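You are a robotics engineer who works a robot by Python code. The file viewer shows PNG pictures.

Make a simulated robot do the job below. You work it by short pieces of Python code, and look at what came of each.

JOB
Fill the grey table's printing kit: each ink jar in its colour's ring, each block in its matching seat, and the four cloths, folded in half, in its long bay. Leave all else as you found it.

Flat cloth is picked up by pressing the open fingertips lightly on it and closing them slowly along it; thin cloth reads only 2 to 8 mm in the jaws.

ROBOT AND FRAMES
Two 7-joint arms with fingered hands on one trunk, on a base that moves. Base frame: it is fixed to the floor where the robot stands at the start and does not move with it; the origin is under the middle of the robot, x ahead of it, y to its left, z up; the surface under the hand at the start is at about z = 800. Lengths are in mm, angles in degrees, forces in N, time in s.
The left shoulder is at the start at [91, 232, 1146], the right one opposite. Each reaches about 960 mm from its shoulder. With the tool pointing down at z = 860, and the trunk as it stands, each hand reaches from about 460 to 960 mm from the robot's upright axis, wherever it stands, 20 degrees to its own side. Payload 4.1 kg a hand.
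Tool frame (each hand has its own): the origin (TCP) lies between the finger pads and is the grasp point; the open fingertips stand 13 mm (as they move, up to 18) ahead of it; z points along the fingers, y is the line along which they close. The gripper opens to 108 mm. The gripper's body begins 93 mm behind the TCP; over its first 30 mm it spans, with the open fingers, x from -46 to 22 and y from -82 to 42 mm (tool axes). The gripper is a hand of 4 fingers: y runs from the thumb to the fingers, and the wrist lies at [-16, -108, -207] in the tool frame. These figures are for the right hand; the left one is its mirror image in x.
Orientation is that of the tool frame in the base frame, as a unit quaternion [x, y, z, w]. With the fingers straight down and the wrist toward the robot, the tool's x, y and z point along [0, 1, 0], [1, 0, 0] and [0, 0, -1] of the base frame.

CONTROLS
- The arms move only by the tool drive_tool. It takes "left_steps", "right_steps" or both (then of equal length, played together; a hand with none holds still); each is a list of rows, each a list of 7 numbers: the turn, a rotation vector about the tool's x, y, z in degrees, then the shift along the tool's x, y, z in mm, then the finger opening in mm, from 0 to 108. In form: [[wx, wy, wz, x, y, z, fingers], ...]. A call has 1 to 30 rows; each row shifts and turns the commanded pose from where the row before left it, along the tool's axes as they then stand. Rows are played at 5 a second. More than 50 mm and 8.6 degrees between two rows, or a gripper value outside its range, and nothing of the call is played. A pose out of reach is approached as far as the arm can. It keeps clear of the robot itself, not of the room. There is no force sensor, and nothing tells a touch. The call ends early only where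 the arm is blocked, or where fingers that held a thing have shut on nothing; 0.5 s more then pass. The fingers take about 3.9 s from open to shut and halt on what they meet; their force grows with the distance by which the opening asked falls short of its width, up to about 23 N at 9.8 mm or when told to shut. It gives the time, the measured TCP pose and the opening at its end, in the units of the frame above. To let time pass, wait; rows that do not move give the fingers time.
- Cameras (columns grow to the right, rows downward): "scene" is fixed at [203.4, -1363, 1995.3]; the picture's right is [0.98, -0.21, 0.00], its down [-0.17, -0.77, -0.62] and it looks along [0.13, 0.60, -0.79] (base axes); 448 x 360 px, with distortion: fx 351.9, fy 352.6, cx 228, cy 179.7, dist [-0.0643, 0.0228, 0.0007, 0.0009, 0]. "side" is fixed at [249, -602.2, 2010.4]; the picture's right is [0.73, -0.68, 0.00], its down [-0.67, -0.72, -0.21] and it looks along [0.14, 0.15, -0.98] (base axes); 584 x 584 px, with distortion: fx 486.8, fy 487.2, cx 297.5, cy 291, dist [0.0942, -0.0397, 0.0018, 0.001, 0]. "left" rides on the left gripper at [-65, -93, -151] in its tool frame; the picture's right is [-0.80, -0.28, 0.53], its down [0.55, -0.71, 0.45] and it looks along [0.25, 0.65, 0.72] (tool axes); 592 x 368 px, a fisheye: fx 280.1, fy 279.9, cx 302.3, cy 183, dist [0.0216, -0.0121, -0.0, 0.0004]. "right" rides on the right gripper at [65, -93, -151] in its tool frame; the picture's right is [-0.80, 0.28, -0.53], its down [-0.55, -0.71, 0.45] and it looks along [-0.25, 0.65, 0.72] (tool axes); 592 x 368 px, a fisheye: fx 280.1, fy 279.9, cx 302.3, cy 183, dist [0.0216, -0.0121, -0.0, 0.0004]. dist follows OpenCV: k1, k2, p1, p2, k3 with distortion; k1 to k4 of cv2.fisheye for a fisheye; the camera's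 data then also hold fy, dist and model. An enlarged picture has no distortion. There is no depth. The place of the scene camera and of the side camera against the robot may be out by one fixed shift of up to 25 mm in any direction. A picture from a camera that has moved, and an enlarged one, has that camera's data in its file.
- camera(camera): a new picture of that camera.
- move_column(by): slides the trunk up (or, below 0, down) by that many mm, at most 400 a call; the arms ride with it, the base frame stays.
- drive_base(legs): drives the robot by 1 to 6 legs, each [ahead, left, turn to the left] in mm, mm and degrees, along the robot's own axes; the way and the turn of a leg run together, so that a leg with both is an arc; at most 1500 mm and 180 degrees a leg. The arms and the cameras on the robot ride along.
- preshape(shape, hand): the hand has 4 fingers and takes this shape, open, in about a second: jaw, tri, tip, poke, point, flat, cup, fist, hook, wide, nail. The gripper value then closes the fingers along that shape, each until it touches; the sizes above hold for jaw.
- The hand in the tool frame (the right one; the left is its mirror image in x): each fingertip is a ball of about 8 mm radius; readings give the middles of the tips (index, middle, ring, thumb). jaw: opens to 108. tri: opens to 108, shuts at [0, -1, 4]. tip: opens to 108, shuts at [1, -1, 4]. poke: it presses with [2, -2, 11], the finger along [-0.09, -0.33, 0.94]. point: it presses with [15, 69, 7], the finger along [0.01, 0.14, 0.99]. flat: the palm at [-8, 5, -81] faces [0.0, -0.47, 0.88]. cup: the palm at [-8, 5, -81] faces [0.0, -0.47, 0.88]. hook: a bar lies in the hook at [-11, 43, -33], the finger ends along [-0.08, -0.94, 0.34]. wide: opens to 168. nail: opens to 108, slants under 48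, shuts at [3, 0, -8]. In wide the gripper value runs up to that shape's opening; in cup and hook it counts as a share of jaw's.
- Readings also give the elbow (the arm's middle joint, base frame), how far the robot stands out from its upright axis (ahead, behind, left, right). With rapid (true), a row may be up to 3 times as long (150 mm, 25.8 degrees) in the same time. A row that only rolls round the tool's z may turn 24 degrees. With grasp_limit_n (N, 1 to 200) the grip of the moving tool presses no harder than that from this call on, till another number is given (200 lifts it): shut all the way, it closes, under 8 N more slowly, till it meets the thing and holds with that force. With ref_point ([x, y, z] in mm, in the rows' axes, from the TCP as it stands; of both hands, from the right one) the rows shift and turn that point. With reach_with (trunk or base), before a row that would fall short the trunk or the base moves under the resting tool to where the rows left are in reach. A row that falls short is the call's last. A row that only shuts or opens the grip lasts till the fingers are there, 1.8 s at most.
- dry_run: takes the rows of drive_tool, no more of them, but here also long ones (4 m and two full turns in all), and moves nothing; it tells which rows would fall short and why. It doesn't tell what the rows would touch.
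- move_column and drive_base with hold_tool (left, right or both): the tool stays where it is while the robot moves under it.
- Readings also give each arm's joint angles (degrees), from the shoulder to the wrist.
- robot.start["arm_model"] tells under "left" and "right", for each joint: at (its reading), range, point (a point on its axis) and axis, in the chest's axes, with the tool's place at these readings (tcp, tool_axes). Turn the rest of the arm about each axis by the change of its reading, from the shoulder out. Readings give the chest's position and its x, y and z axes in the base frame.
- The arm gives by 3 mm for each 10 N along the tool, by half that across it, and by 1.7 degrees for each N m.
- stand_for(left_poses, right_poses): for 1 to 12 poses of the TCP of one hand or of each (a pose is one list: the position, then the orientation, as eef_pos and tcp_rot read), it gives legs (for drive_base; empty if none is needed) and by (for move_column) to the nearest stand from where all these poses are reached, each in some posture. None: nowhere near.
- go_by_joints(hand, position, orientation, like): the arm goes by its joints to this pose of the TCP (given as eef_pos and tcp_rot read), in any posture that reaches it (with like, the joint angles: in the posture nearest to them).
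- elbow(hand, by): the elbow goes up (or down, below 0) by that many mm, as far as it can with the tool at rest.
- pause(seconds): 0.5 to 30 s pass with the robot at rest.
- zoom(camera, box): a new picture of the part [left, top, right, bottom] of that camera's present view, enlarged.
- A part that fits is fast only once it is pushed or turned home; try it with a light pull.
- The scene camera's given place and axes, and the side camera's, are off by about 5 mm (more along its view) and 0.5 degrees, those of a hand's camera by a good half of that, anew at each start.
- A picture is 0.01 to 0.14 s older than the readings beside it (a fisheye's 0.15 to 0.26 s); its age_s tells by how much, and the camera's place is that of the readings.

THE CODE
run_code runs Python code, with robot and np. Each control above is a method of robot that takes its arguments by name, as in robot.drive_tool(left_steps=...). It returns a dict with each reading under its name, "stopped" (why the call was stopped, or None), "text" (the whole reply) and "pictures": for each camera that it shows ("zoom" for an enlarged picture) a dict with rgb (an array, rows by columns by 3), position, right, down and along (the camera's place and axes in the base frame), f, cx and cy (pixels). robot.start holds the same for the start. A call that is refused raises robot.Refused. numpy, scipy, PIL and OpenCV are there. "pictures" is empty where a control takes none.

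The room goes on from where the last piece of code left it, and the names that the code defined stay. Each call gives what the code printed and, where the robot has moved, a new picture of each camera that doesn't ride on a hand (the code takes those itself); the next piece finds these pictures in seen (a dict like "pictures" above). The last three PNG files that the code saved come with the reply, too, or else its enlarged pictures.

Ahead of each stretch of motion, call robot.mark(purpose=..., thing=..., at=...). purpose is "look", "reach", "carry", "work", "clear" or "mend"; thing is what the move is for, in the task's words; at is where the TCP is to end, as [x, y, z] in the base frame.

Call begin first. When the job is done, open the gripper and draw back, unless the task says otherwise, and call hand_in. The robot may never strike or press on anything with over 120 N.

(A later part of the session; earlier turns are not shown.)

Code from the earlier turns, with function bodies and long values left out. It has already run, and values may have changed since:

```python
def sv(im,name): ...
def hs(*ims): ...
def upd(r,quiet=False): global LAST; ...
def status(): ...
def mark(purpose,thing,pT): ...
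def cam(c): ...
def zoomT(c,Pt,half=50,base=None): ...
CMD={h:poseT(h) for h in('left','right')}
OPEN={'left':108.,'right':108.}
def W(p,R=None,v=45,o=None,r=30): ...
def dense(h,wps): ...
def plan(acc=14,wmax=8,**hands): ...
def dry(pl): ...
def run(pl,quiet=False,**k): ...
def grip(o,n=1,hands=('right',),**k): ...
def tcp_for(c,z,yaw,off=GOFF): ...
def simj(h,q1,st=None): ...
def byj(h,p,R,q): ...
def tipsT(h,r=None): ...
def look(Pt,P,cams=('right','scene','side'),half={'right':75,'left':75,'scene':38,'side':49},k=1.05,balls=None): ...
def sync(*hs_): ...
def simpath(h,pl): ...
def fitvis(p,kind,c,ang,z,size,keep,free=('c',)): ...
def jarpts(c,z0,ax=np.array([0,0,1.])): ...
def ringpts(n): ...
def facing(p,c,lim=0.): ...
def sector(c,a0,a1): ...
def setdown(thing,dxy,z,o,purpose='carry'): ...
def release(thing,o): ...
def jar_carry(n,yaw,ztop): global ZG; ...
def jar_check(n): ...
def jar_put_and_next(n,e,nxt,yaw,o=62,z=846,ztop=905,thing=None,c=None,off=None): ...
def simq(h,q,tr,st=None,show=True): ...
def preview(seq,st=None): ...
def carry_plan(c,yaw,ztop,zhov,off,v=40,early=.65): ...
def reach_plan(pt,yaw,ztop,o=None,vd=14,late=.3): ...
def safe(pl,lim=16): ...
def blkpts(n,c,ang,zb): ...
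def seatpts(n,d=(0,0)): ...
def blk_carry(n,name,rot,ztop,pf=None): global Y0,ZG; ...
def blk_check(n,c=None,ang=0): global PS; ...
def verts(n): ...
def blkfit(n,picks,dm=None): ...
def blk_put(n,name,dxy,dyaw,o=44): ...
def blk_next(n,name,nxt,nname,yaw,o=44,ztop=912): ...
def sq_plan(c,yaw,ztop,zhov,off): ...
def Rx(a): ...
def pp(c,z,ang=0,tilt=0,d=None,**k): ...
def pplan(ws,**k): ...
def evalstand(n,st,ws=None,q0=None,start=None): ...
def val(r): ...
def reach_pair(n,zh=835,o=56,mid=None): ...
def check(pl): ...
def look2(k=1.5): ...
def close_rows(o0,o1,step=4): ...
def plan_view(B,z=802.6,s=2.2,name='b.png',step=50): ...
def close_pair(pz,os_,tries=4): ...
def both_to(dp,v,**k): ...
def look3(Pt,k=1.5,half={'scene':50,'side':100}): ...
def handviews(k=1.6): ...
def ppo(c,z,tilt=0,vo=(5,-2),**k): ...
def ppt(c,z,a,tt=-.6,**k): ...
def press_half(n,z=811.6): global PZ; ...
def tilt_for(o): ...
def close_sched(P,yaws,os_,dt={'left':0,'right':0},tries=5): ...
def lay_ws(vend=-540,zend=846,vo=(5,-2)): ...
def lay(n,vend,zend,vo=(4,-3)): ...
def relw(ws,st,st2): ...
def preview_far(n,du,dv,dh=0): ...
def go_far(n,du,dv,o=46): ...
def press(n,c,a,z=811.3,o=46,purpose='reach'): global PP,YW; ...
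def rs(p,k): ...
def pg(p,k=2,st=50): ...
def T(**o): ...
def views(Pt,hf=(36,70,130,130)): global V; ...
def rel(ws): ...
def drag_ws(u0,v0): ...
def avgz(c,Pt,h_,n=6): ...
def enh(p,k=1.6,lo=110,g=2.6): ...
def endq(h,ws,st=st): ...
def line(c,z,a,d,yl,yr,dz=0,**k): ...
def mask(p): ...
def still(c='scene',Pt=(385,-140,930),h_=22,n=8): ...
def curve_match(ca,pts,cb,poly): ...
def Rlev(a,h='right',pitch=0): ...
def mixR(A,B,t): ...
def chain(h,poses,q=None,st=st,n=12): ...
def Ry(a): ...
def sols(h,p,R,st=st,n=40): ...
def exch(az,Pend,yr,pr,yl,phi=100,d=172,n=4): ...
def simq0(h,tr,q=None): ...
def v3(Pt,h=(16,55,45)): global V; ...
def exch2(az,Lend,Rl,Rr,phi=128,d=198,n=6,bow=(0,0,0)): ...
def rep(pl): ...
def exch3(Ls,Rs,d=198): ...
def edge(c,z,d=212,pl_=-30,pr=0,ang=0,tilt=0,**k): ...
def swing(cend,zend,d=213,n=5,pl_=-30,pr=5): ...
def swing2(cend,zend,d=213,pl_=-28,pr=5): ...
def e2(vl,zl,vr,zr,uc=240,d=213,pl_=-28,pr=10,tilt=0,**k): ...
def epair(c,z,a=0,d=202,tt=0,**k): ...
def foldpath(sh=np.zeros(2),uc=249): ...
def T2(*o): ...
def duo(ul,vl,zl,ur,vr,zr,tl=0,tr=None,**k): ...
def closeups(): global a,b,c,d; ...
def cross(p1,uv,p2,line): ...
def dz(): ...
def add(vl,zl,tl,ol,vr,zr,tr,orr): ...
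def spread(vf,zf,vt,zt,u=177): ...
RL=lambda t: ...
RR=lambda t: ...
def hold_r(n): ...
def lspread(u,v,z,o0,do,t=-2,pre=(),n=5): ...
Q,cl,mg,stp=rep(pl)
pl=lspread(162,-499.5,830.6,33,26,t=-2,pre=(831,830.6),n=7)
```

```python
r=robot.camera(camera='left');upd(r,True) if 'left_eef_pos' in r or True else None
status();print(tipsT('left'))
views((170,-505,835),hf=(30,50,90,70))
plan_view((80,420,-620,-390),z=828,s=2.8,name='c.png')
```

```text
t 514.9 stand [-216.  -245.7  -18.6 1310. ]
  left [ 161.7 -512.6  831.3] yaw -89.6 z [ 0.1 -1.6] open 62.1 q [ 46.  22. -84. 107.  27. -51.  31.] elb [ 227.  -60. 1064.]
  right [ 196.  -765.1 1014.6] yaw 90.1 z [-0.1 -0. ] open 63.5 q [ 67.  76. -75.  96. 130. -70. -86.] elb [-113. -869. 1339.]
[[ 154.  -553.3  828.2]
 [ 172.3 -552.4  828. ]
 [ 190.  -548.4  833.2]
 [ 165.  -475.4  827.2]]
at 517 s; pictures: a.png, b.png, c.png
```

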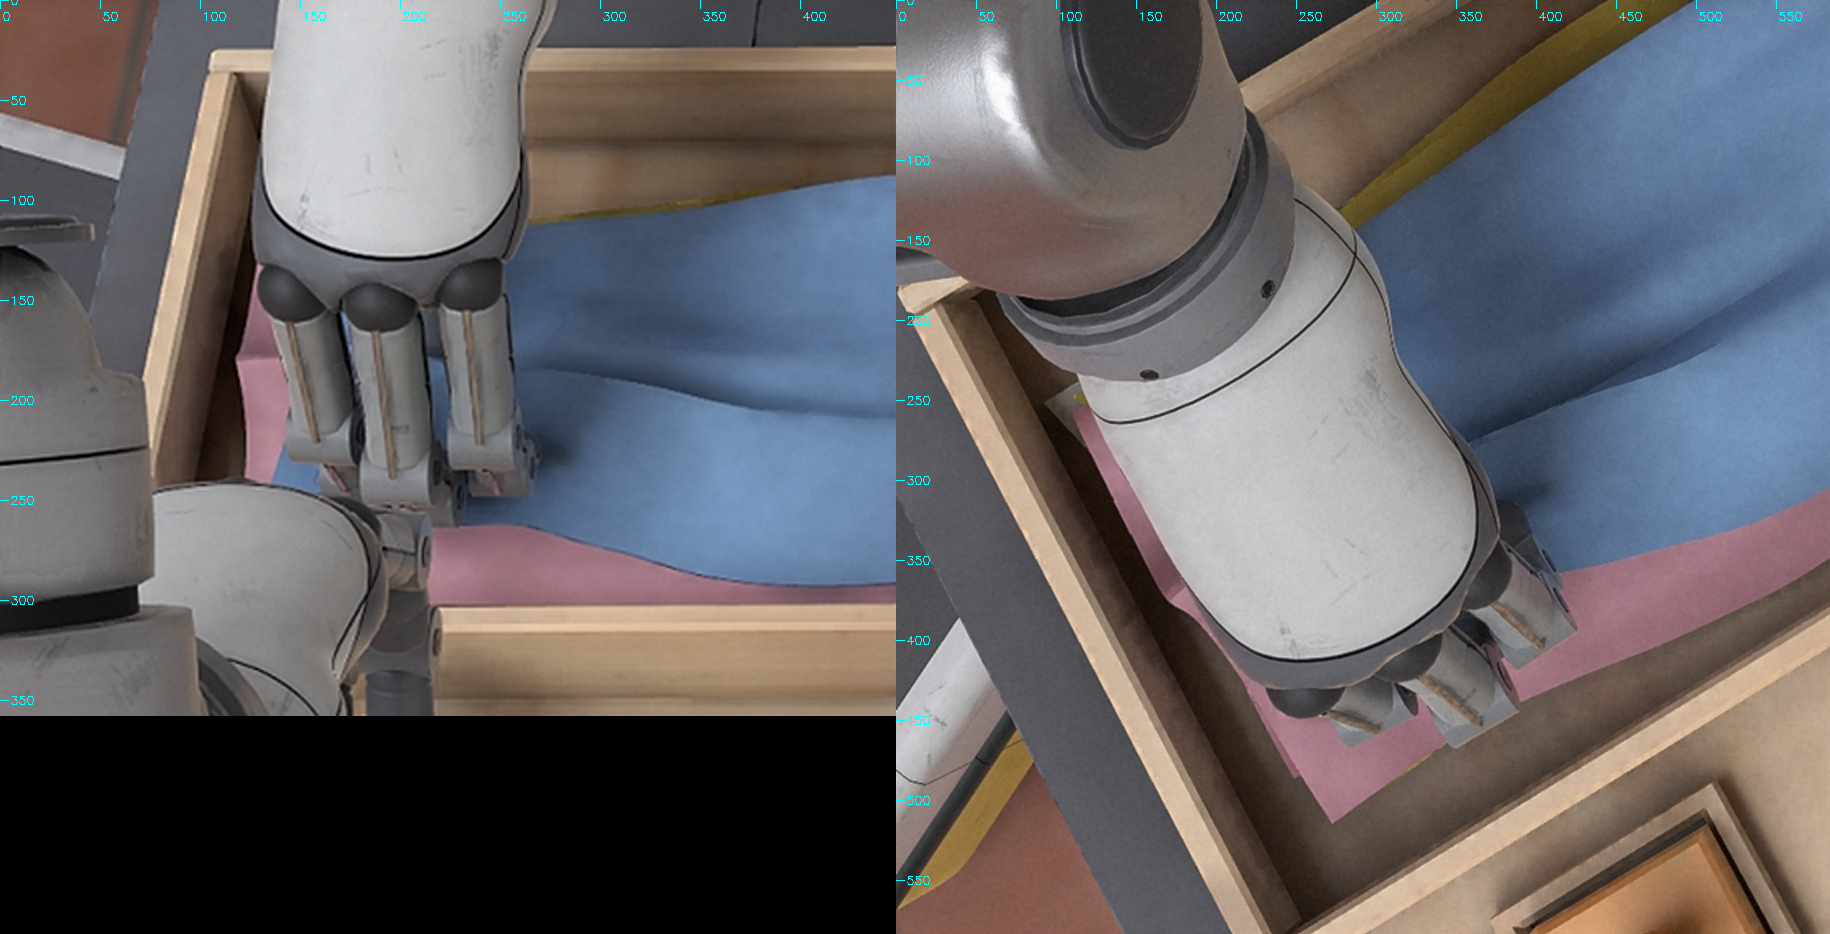

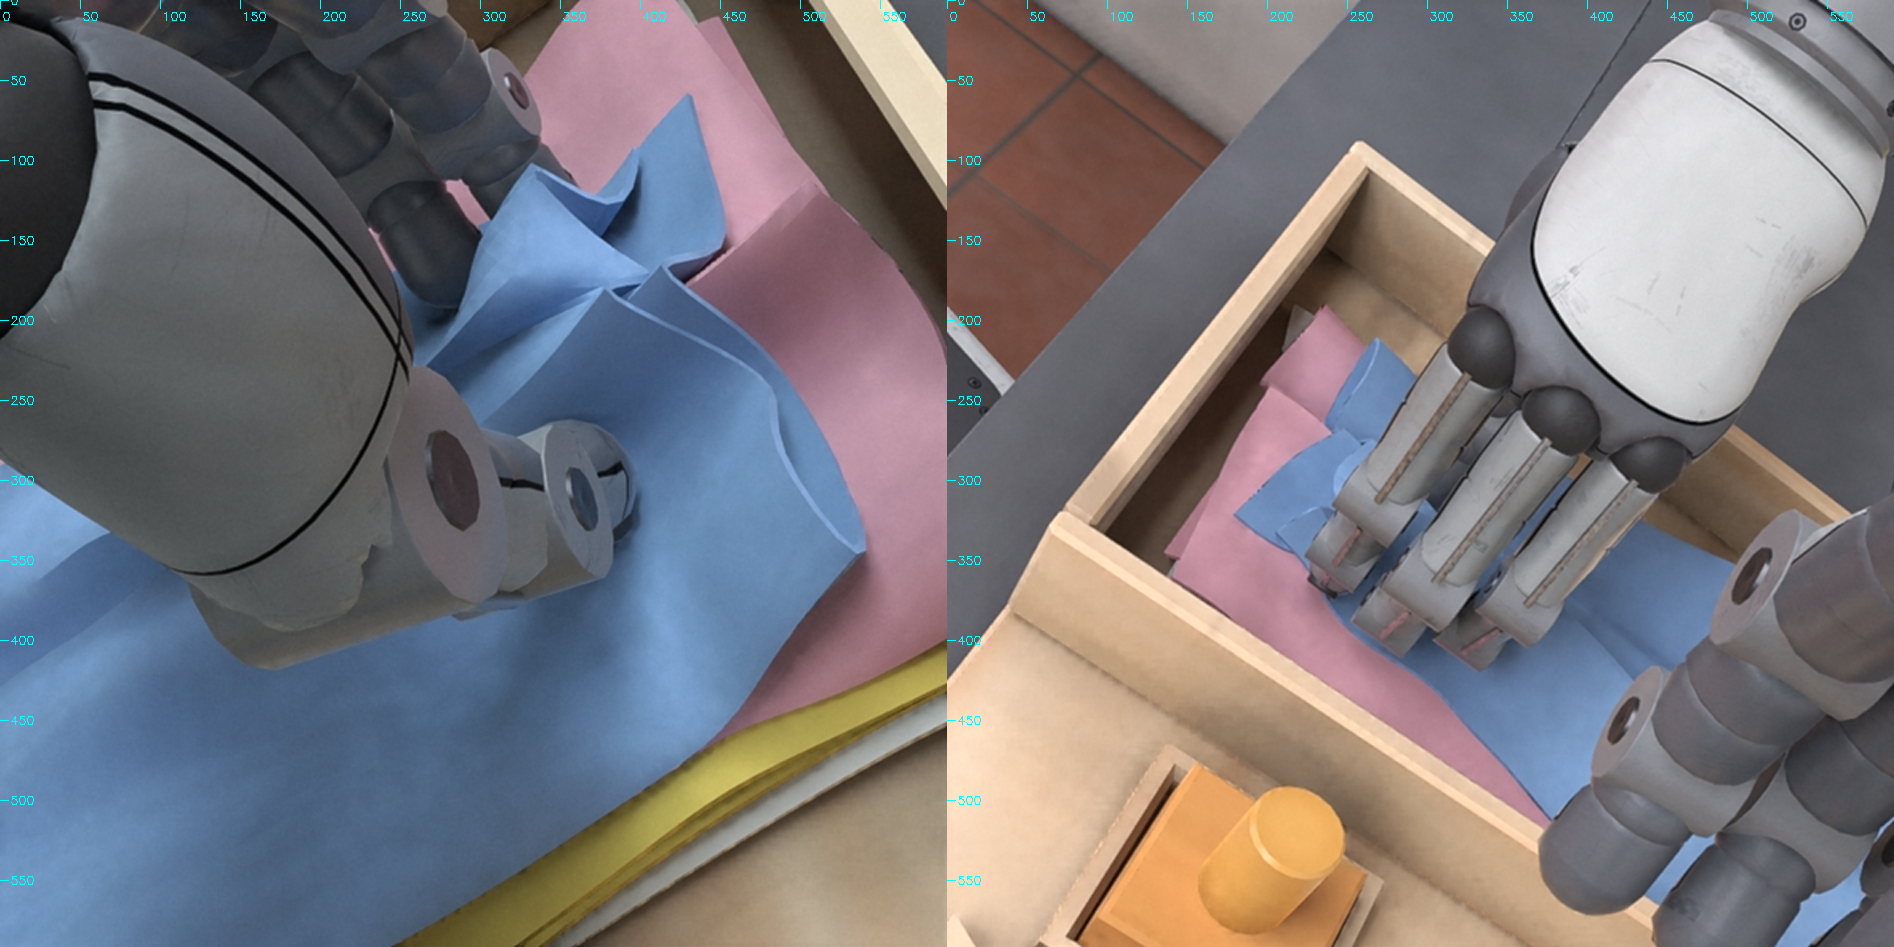

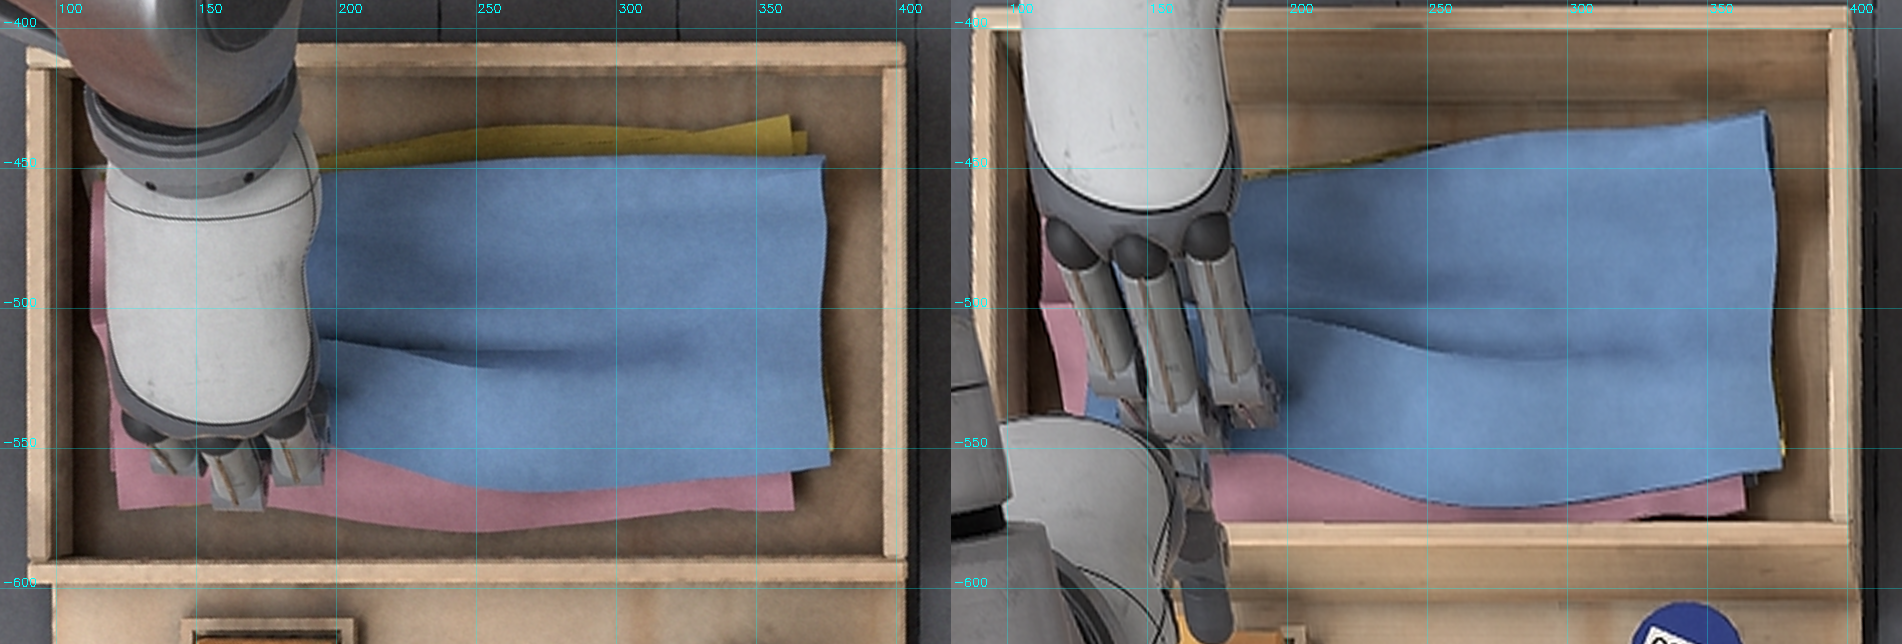

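```python
print(r['text'][:600])
mark('mend','blue cloth',(165,-505,890))
rows=[]
for i,o in enumerate((46,50,54,58,62)): rows.append((np.array([162,-512.5+0.1*(i+1),830.8]),RL(-2),o))
for z,o in ((833,66),(839,70),(850,74),(866,74),(882,74),(892,74)): rows.append((np.array([162+max(0,z-850)*0.1,-512+max(0,z-850)*0.2,z],float),RL(-2),o))
pl={'left':rows,'right':hold_r(len(rows))}
run(pl);print(tipsT('left'))
views((190,-505,835),hf=(30,50,100,80))
plan_view((80,420,-620,-390),z=828,s=2.8,name='c.png')
```

```text
taken
  left err [ 0.5 -0.2 -0.7] [ 0.1 -0.1  0.4]
  right err [ 0.3 -0.3 -0.7] [-0.   0.1  0.1]
t 520.3 stand [-216.  -245.7  -18.6 1309.9]
  left [ 166.7 -503.8  891.3] yaw -89.6 z [ 0.1 -1.9] open 73.2 q [ 50.  25. -81. 116.  31. -56.  33.] elb [ 249.  -53. 1092.]
  right [ 196.3 -765.3 1014.3] yaw 90.1 z [-0.1 -0. ] open 63.5 q [ 67.  76. -75.  96. 130. -70. -87.] elb [-113. -869. 1339.]
[[ 158.9 -548.1  889.5]
 [ 175.4 -549.2  888.7]
 [ 195.3 -549.2  892.3]
 [ 171.7 -458.5  887.4]]
at 520 s; pictures: scene, side, a.png, b.png, c.png
```

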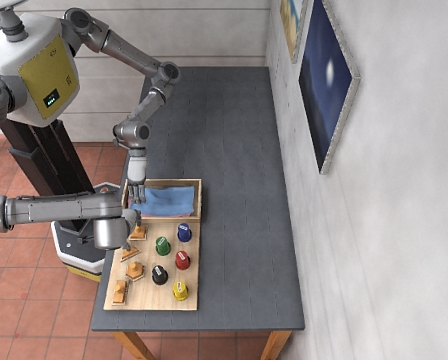

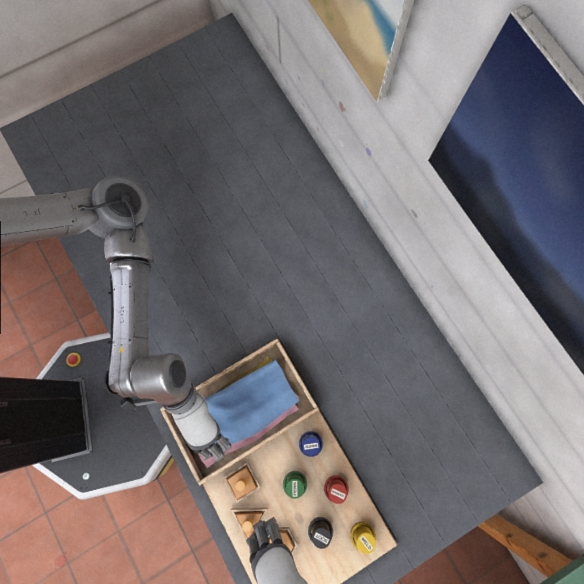

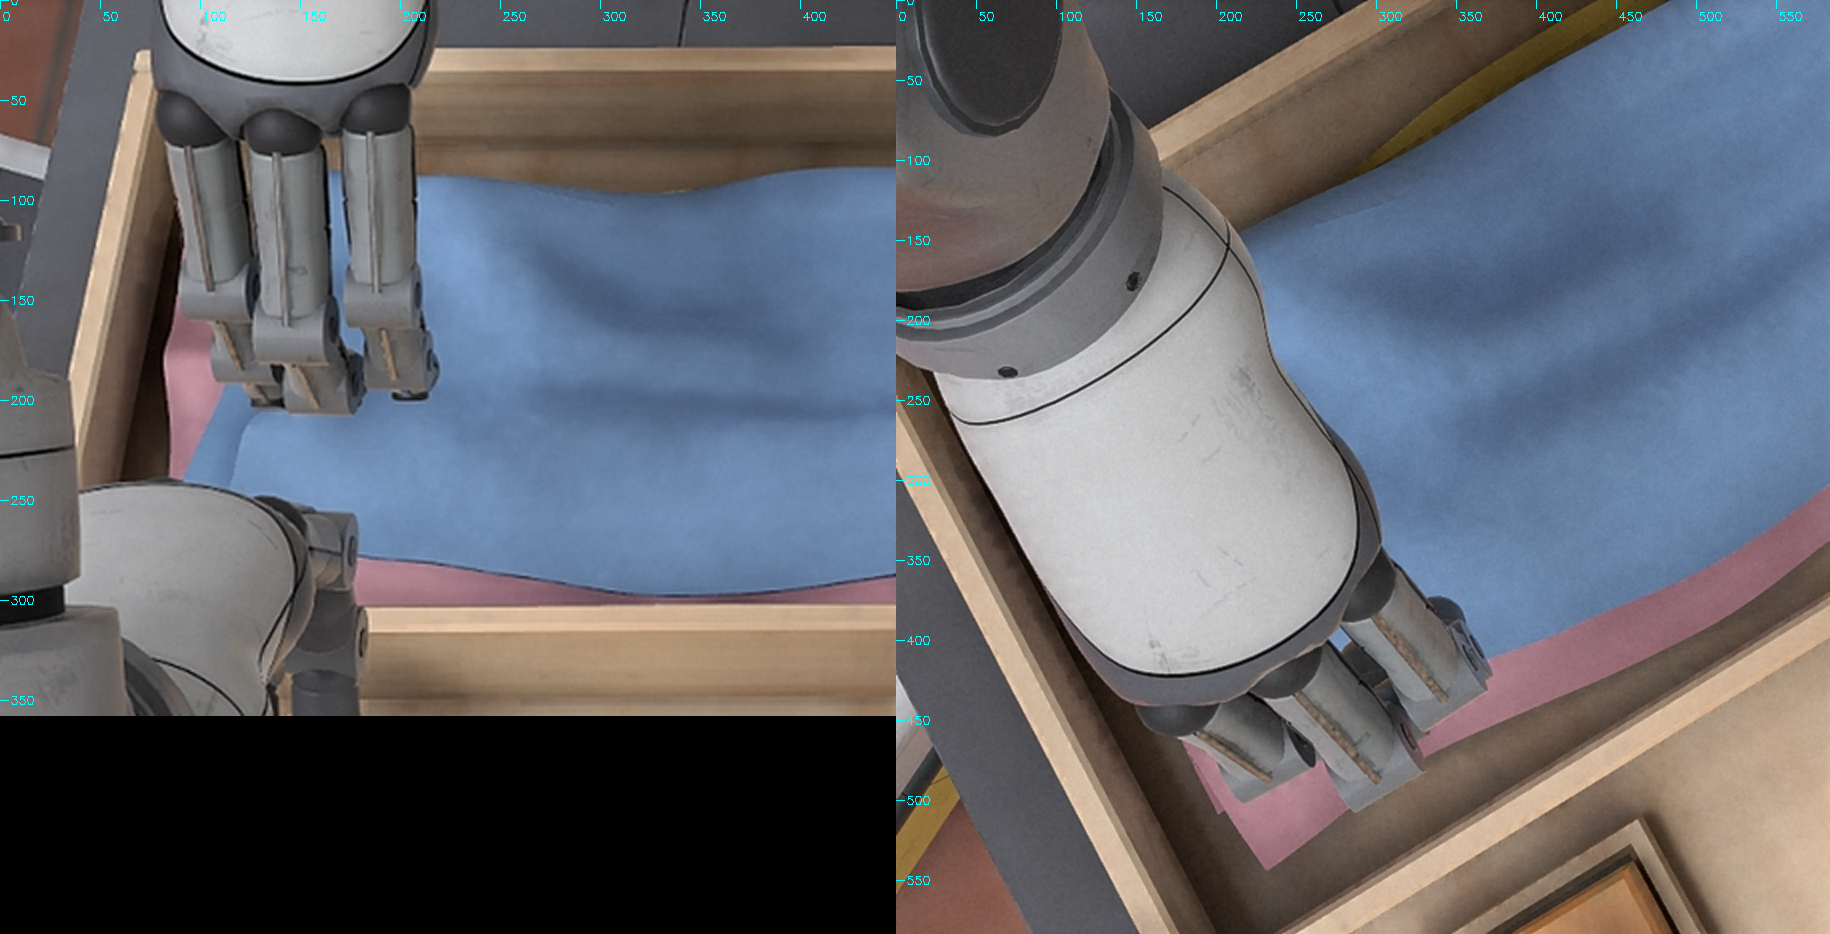

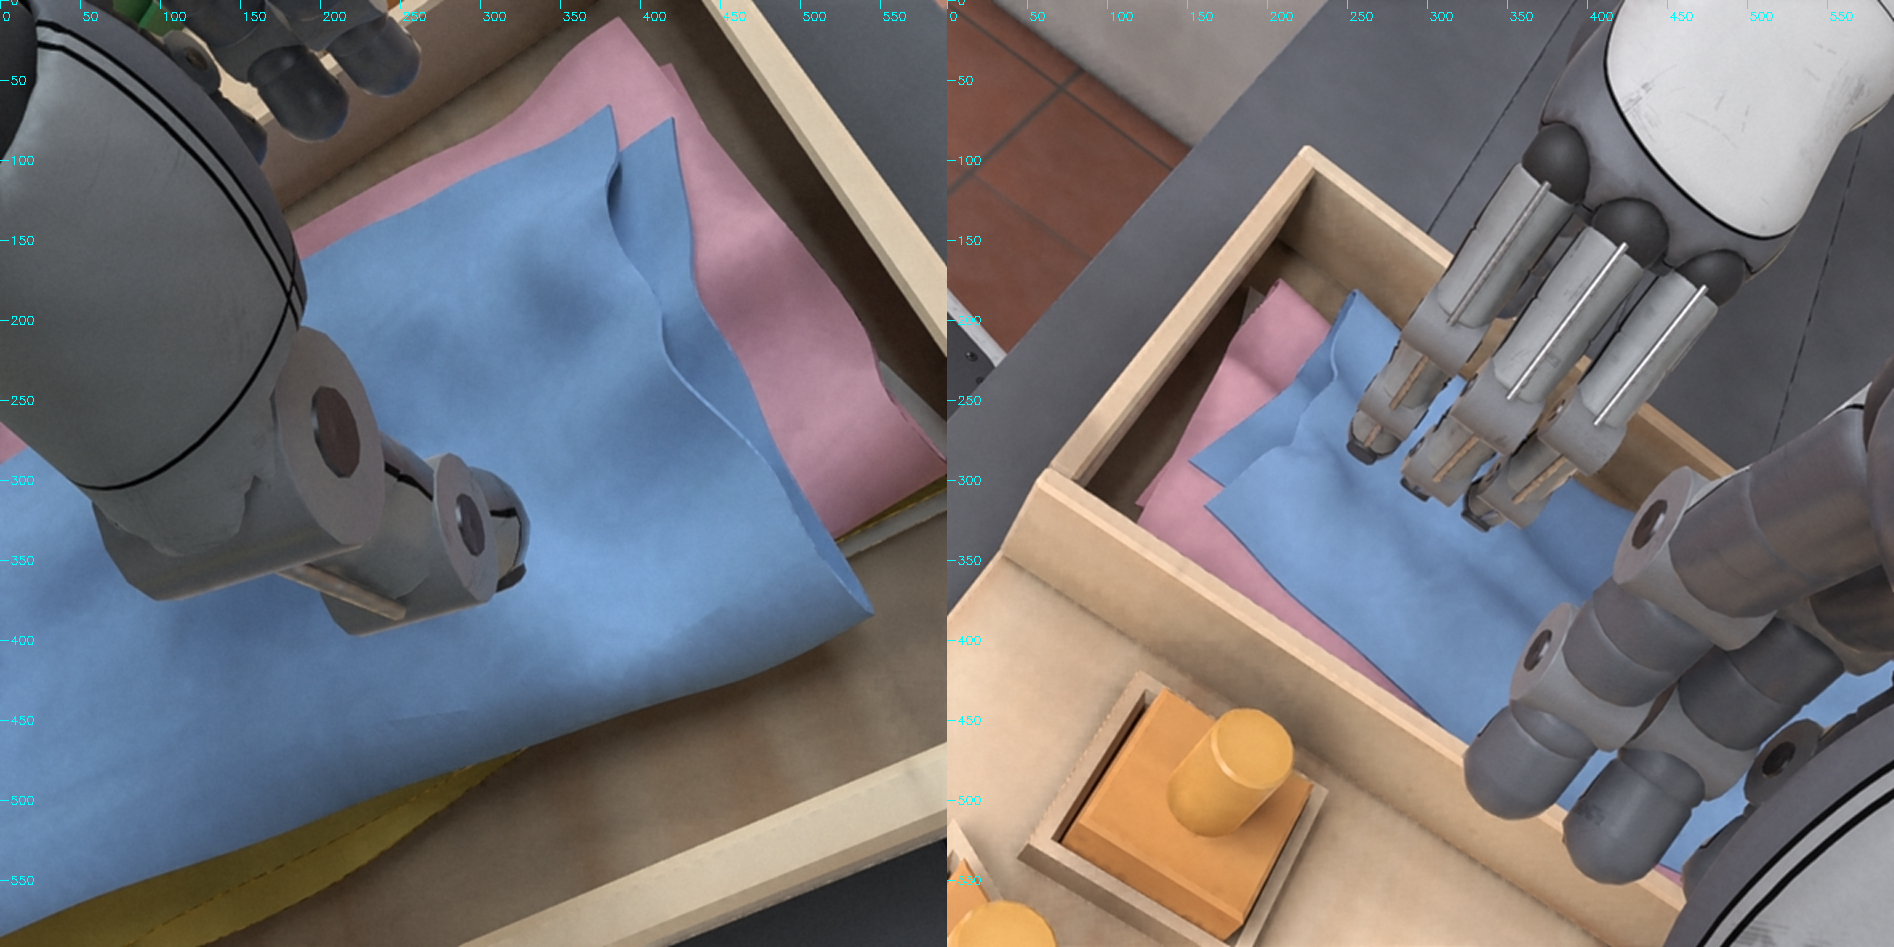

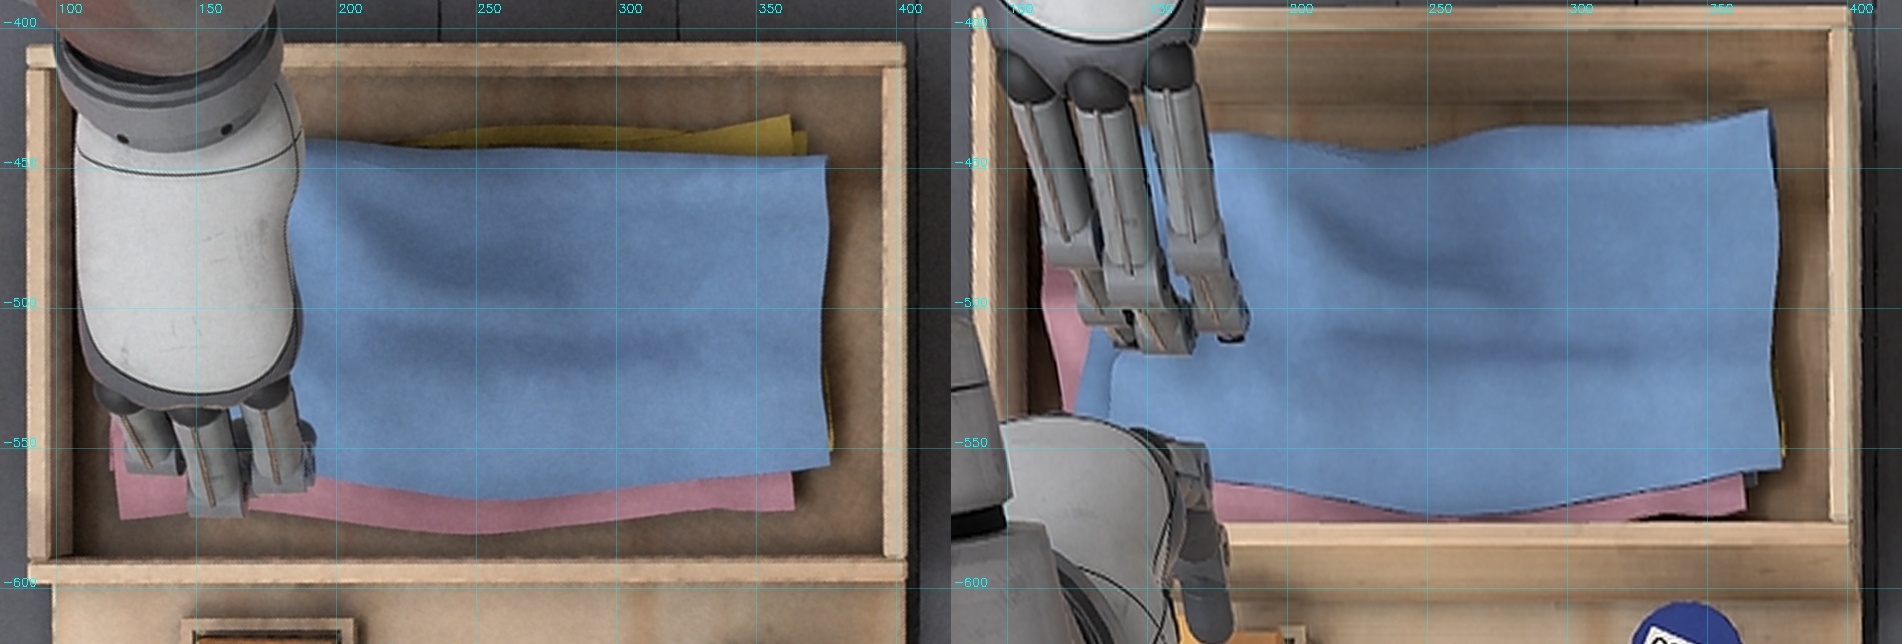

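```python
mark('clear','blue cloth',(290,-290,1030))
pl=plan(left=[W([200,-470,960],RL(0),v=35,o=108,r=50),W([290,-290,1030],RL(0),v=45,o=108,r=0)])
pl['right']=[CMD['right']+(108,)]*len(pl['left'])
Q,cl,mg,stp=rep(pl);print(stp)
assert cl.min()>60 and mg>2.5 and stp<16
run(pl)
plan_view((80,420,-620,-390),z=830,s=2.8,name='a.png')
plan_view((60,440,-1010,-580),z=830,s=2.0,name='b.png')
e=zoomT('left',(250,-510,830),90);g=cam('right')
sv(hs(pg(e,1.4),pg(g,1.6)),'c.png')
```

```text
n 10 step [3. 7. 2. 4. 5. 3. 4.] min [ 50.  25. -81. 116.  31. -59.  13.] max [ 59.  67. -71. 135.  67. -47.  33.] err 0.2 end [ 59.  67. -71. 135.  67. -47.  13.]
  n 10 step [1. 0. 0. 1. 0. 0. 1.] min [ 66.  76. -75.  95. 130. -71. -87.] max [ 67.  76. -75.  96. 130. -70. -87.] err 0.0 end [ 66.  76. -75.  95. 130. -71. -87.]
  clear [202 166 397] margin [9, 34]
6.914930301944871
  left err [ 0.3 -0.4 -0.9] [-0.1 -0.2  0.2]
  right err [ 0.4  0.2 -0.5] [-0.   0.1  0.1]
t 522.7 stand [-216.  -245.7  -18.6 1309.7]
  left [ 290.3 -290.4 1029.1] yaw -89.8 z [ 0.2 -0.1] open 104.5 q [ 60.  67. -72. 135.  67. -46.  13.] elb [ 261.  159. 1280.]
  right [ 196.4 -764.8 1014.5] yaw 90.1 z [-0.1 -0. ] open 105.0 q [ 67.  76. -75.  96. 130. -70. -87.] elb [-114. -870. 1339.]
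at 523 s; pictures: scene, side, a.png, b.png, c.png
```

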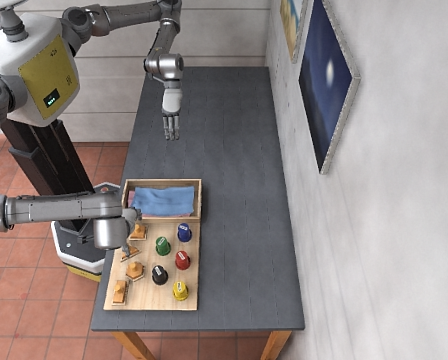

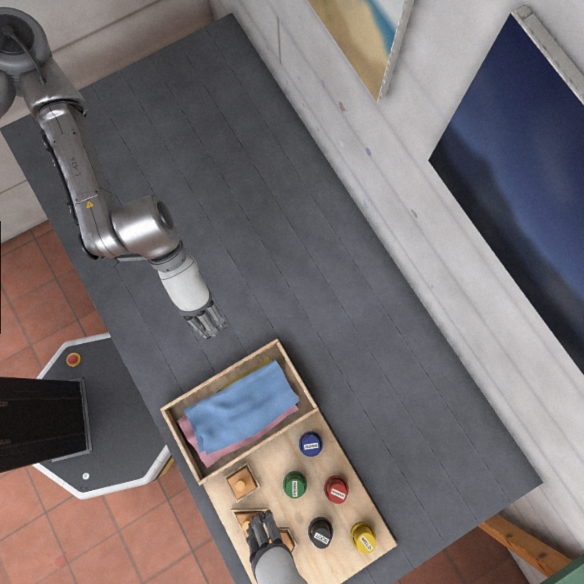

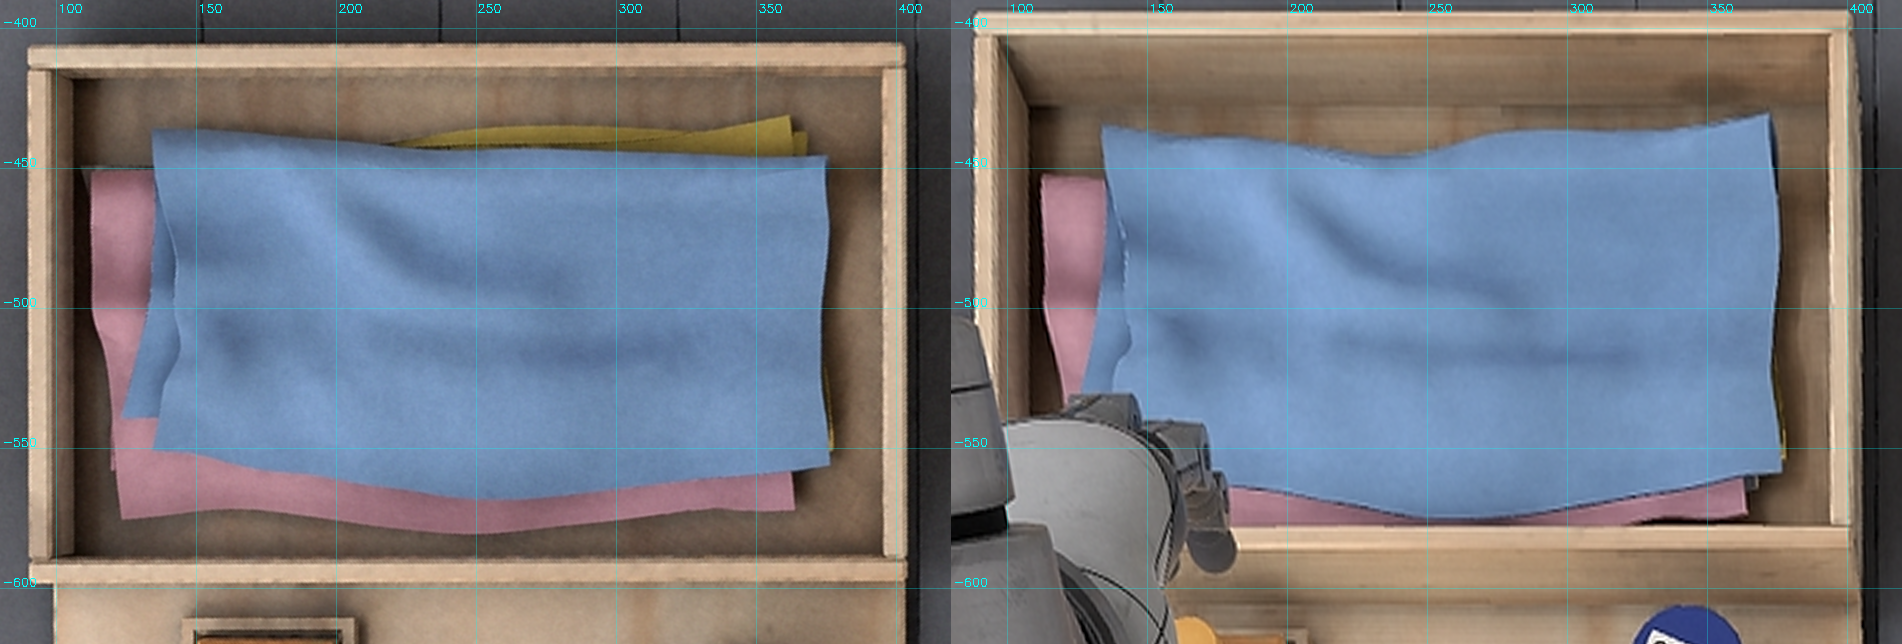

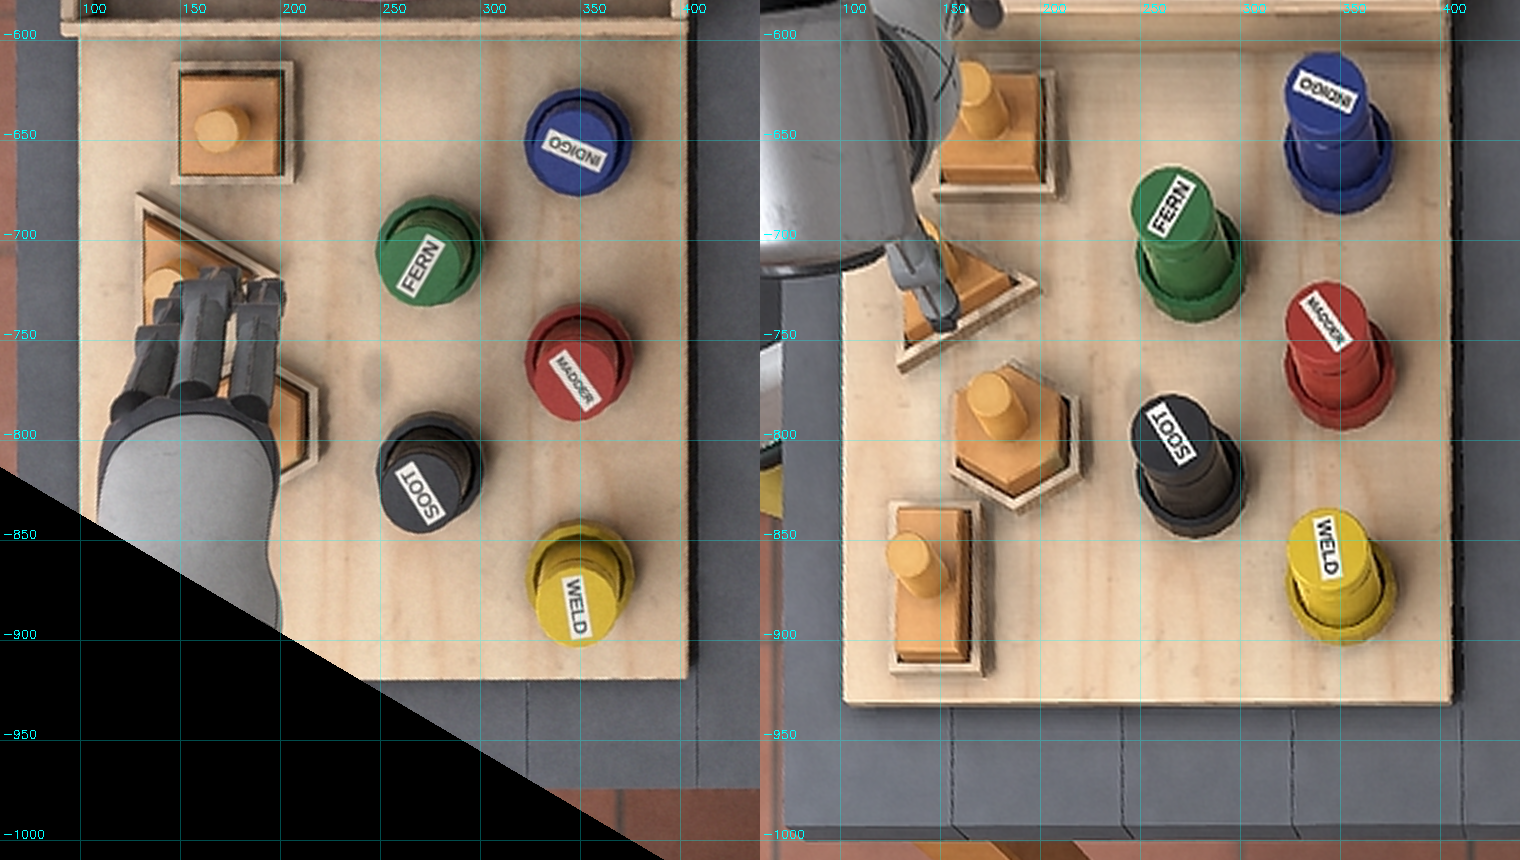

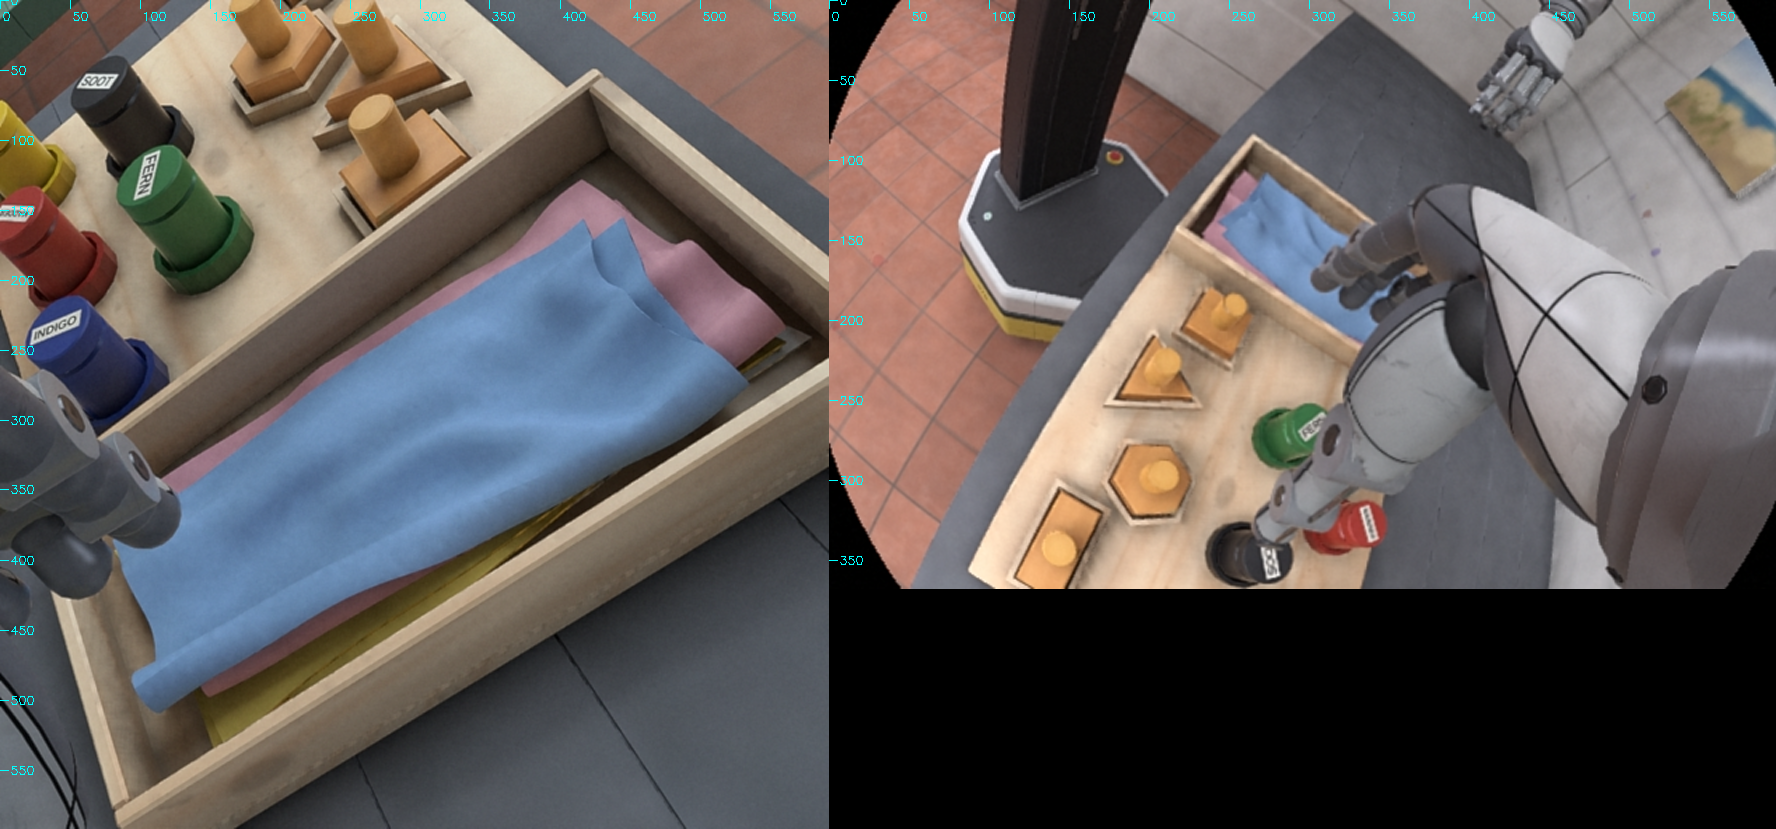

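```python
a=zoomT('left',(350,-470,835),45);c=zoomT('scene',(350,-490,835),20);s_=zoomT('side',(350,-490,835),32)
sv(hs(pg(a,1.3),pg(c,2)),'a.png');sv(pg(s_,1.5),'b.png')
```

```text
at 523 s; pictures: a.png, b.png
```

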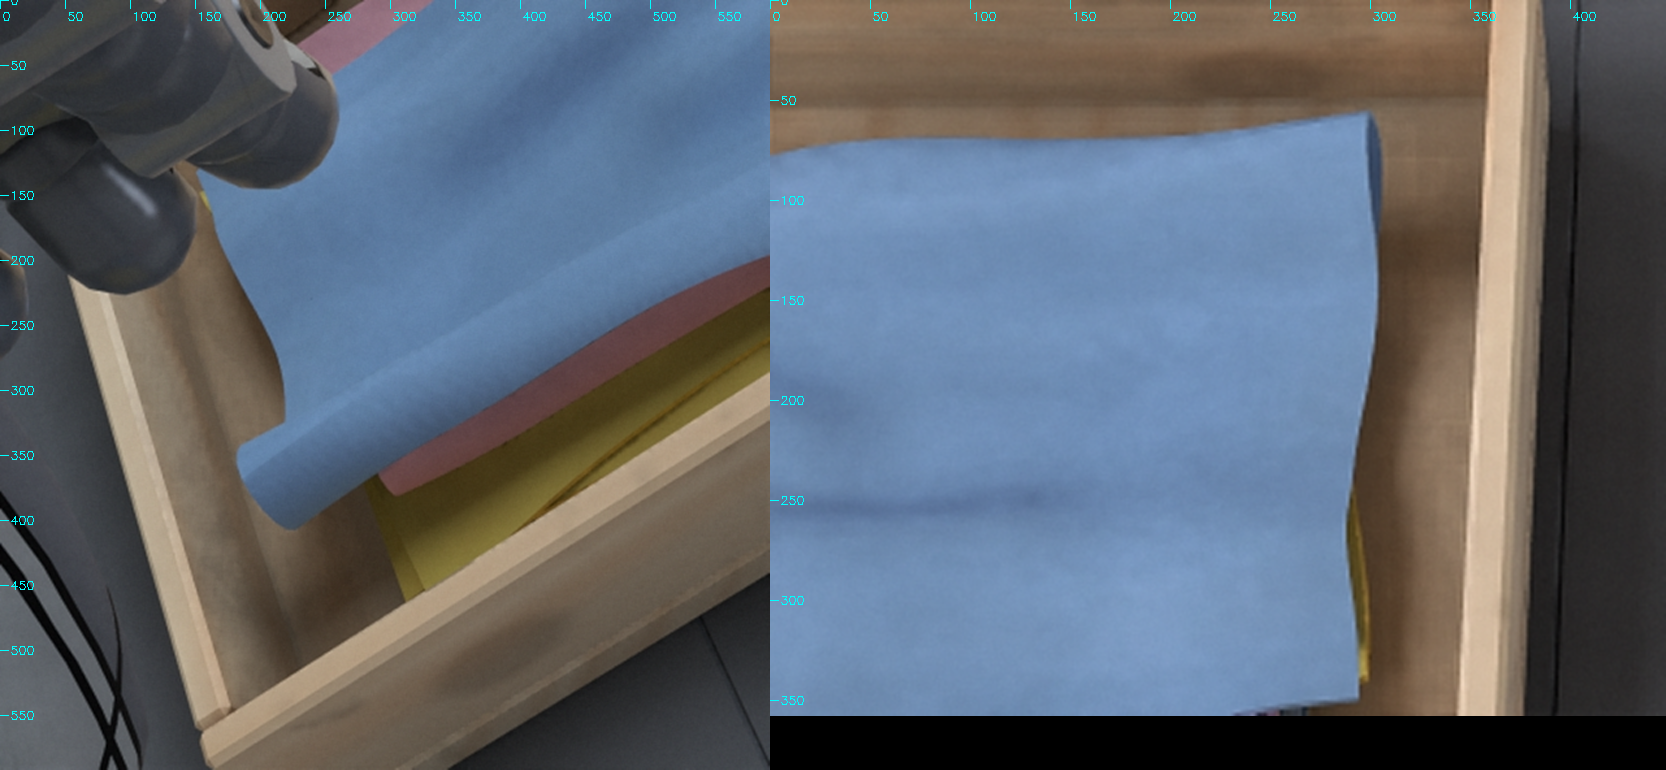

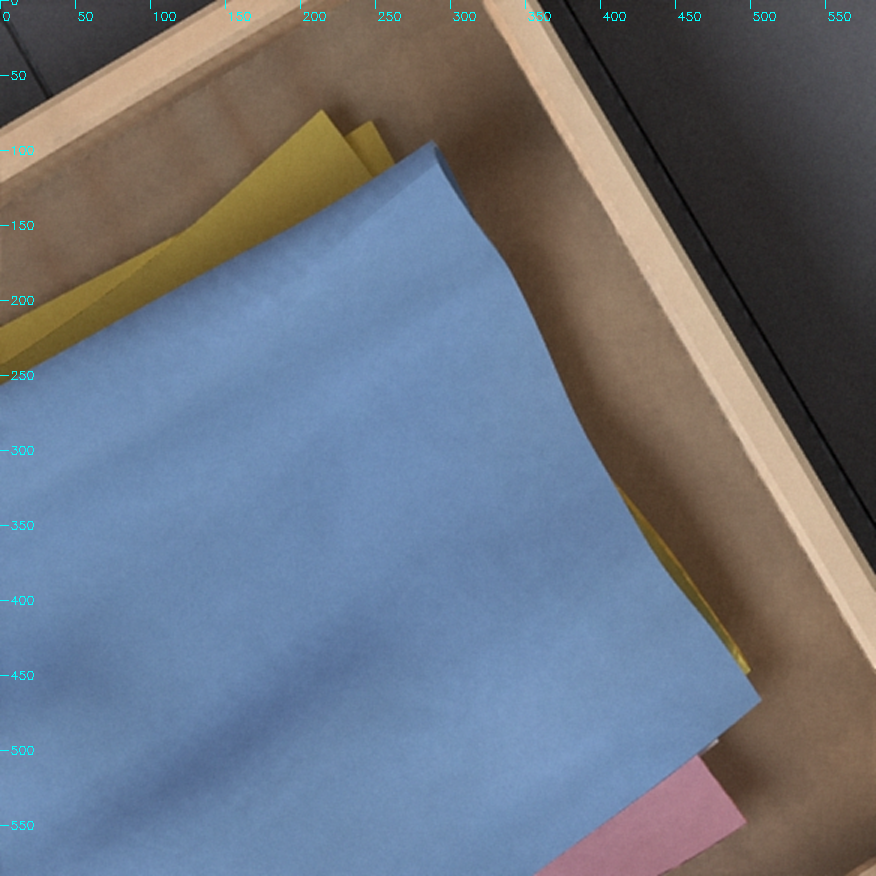

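Request:
hand_in()

```text
Handed in.
```

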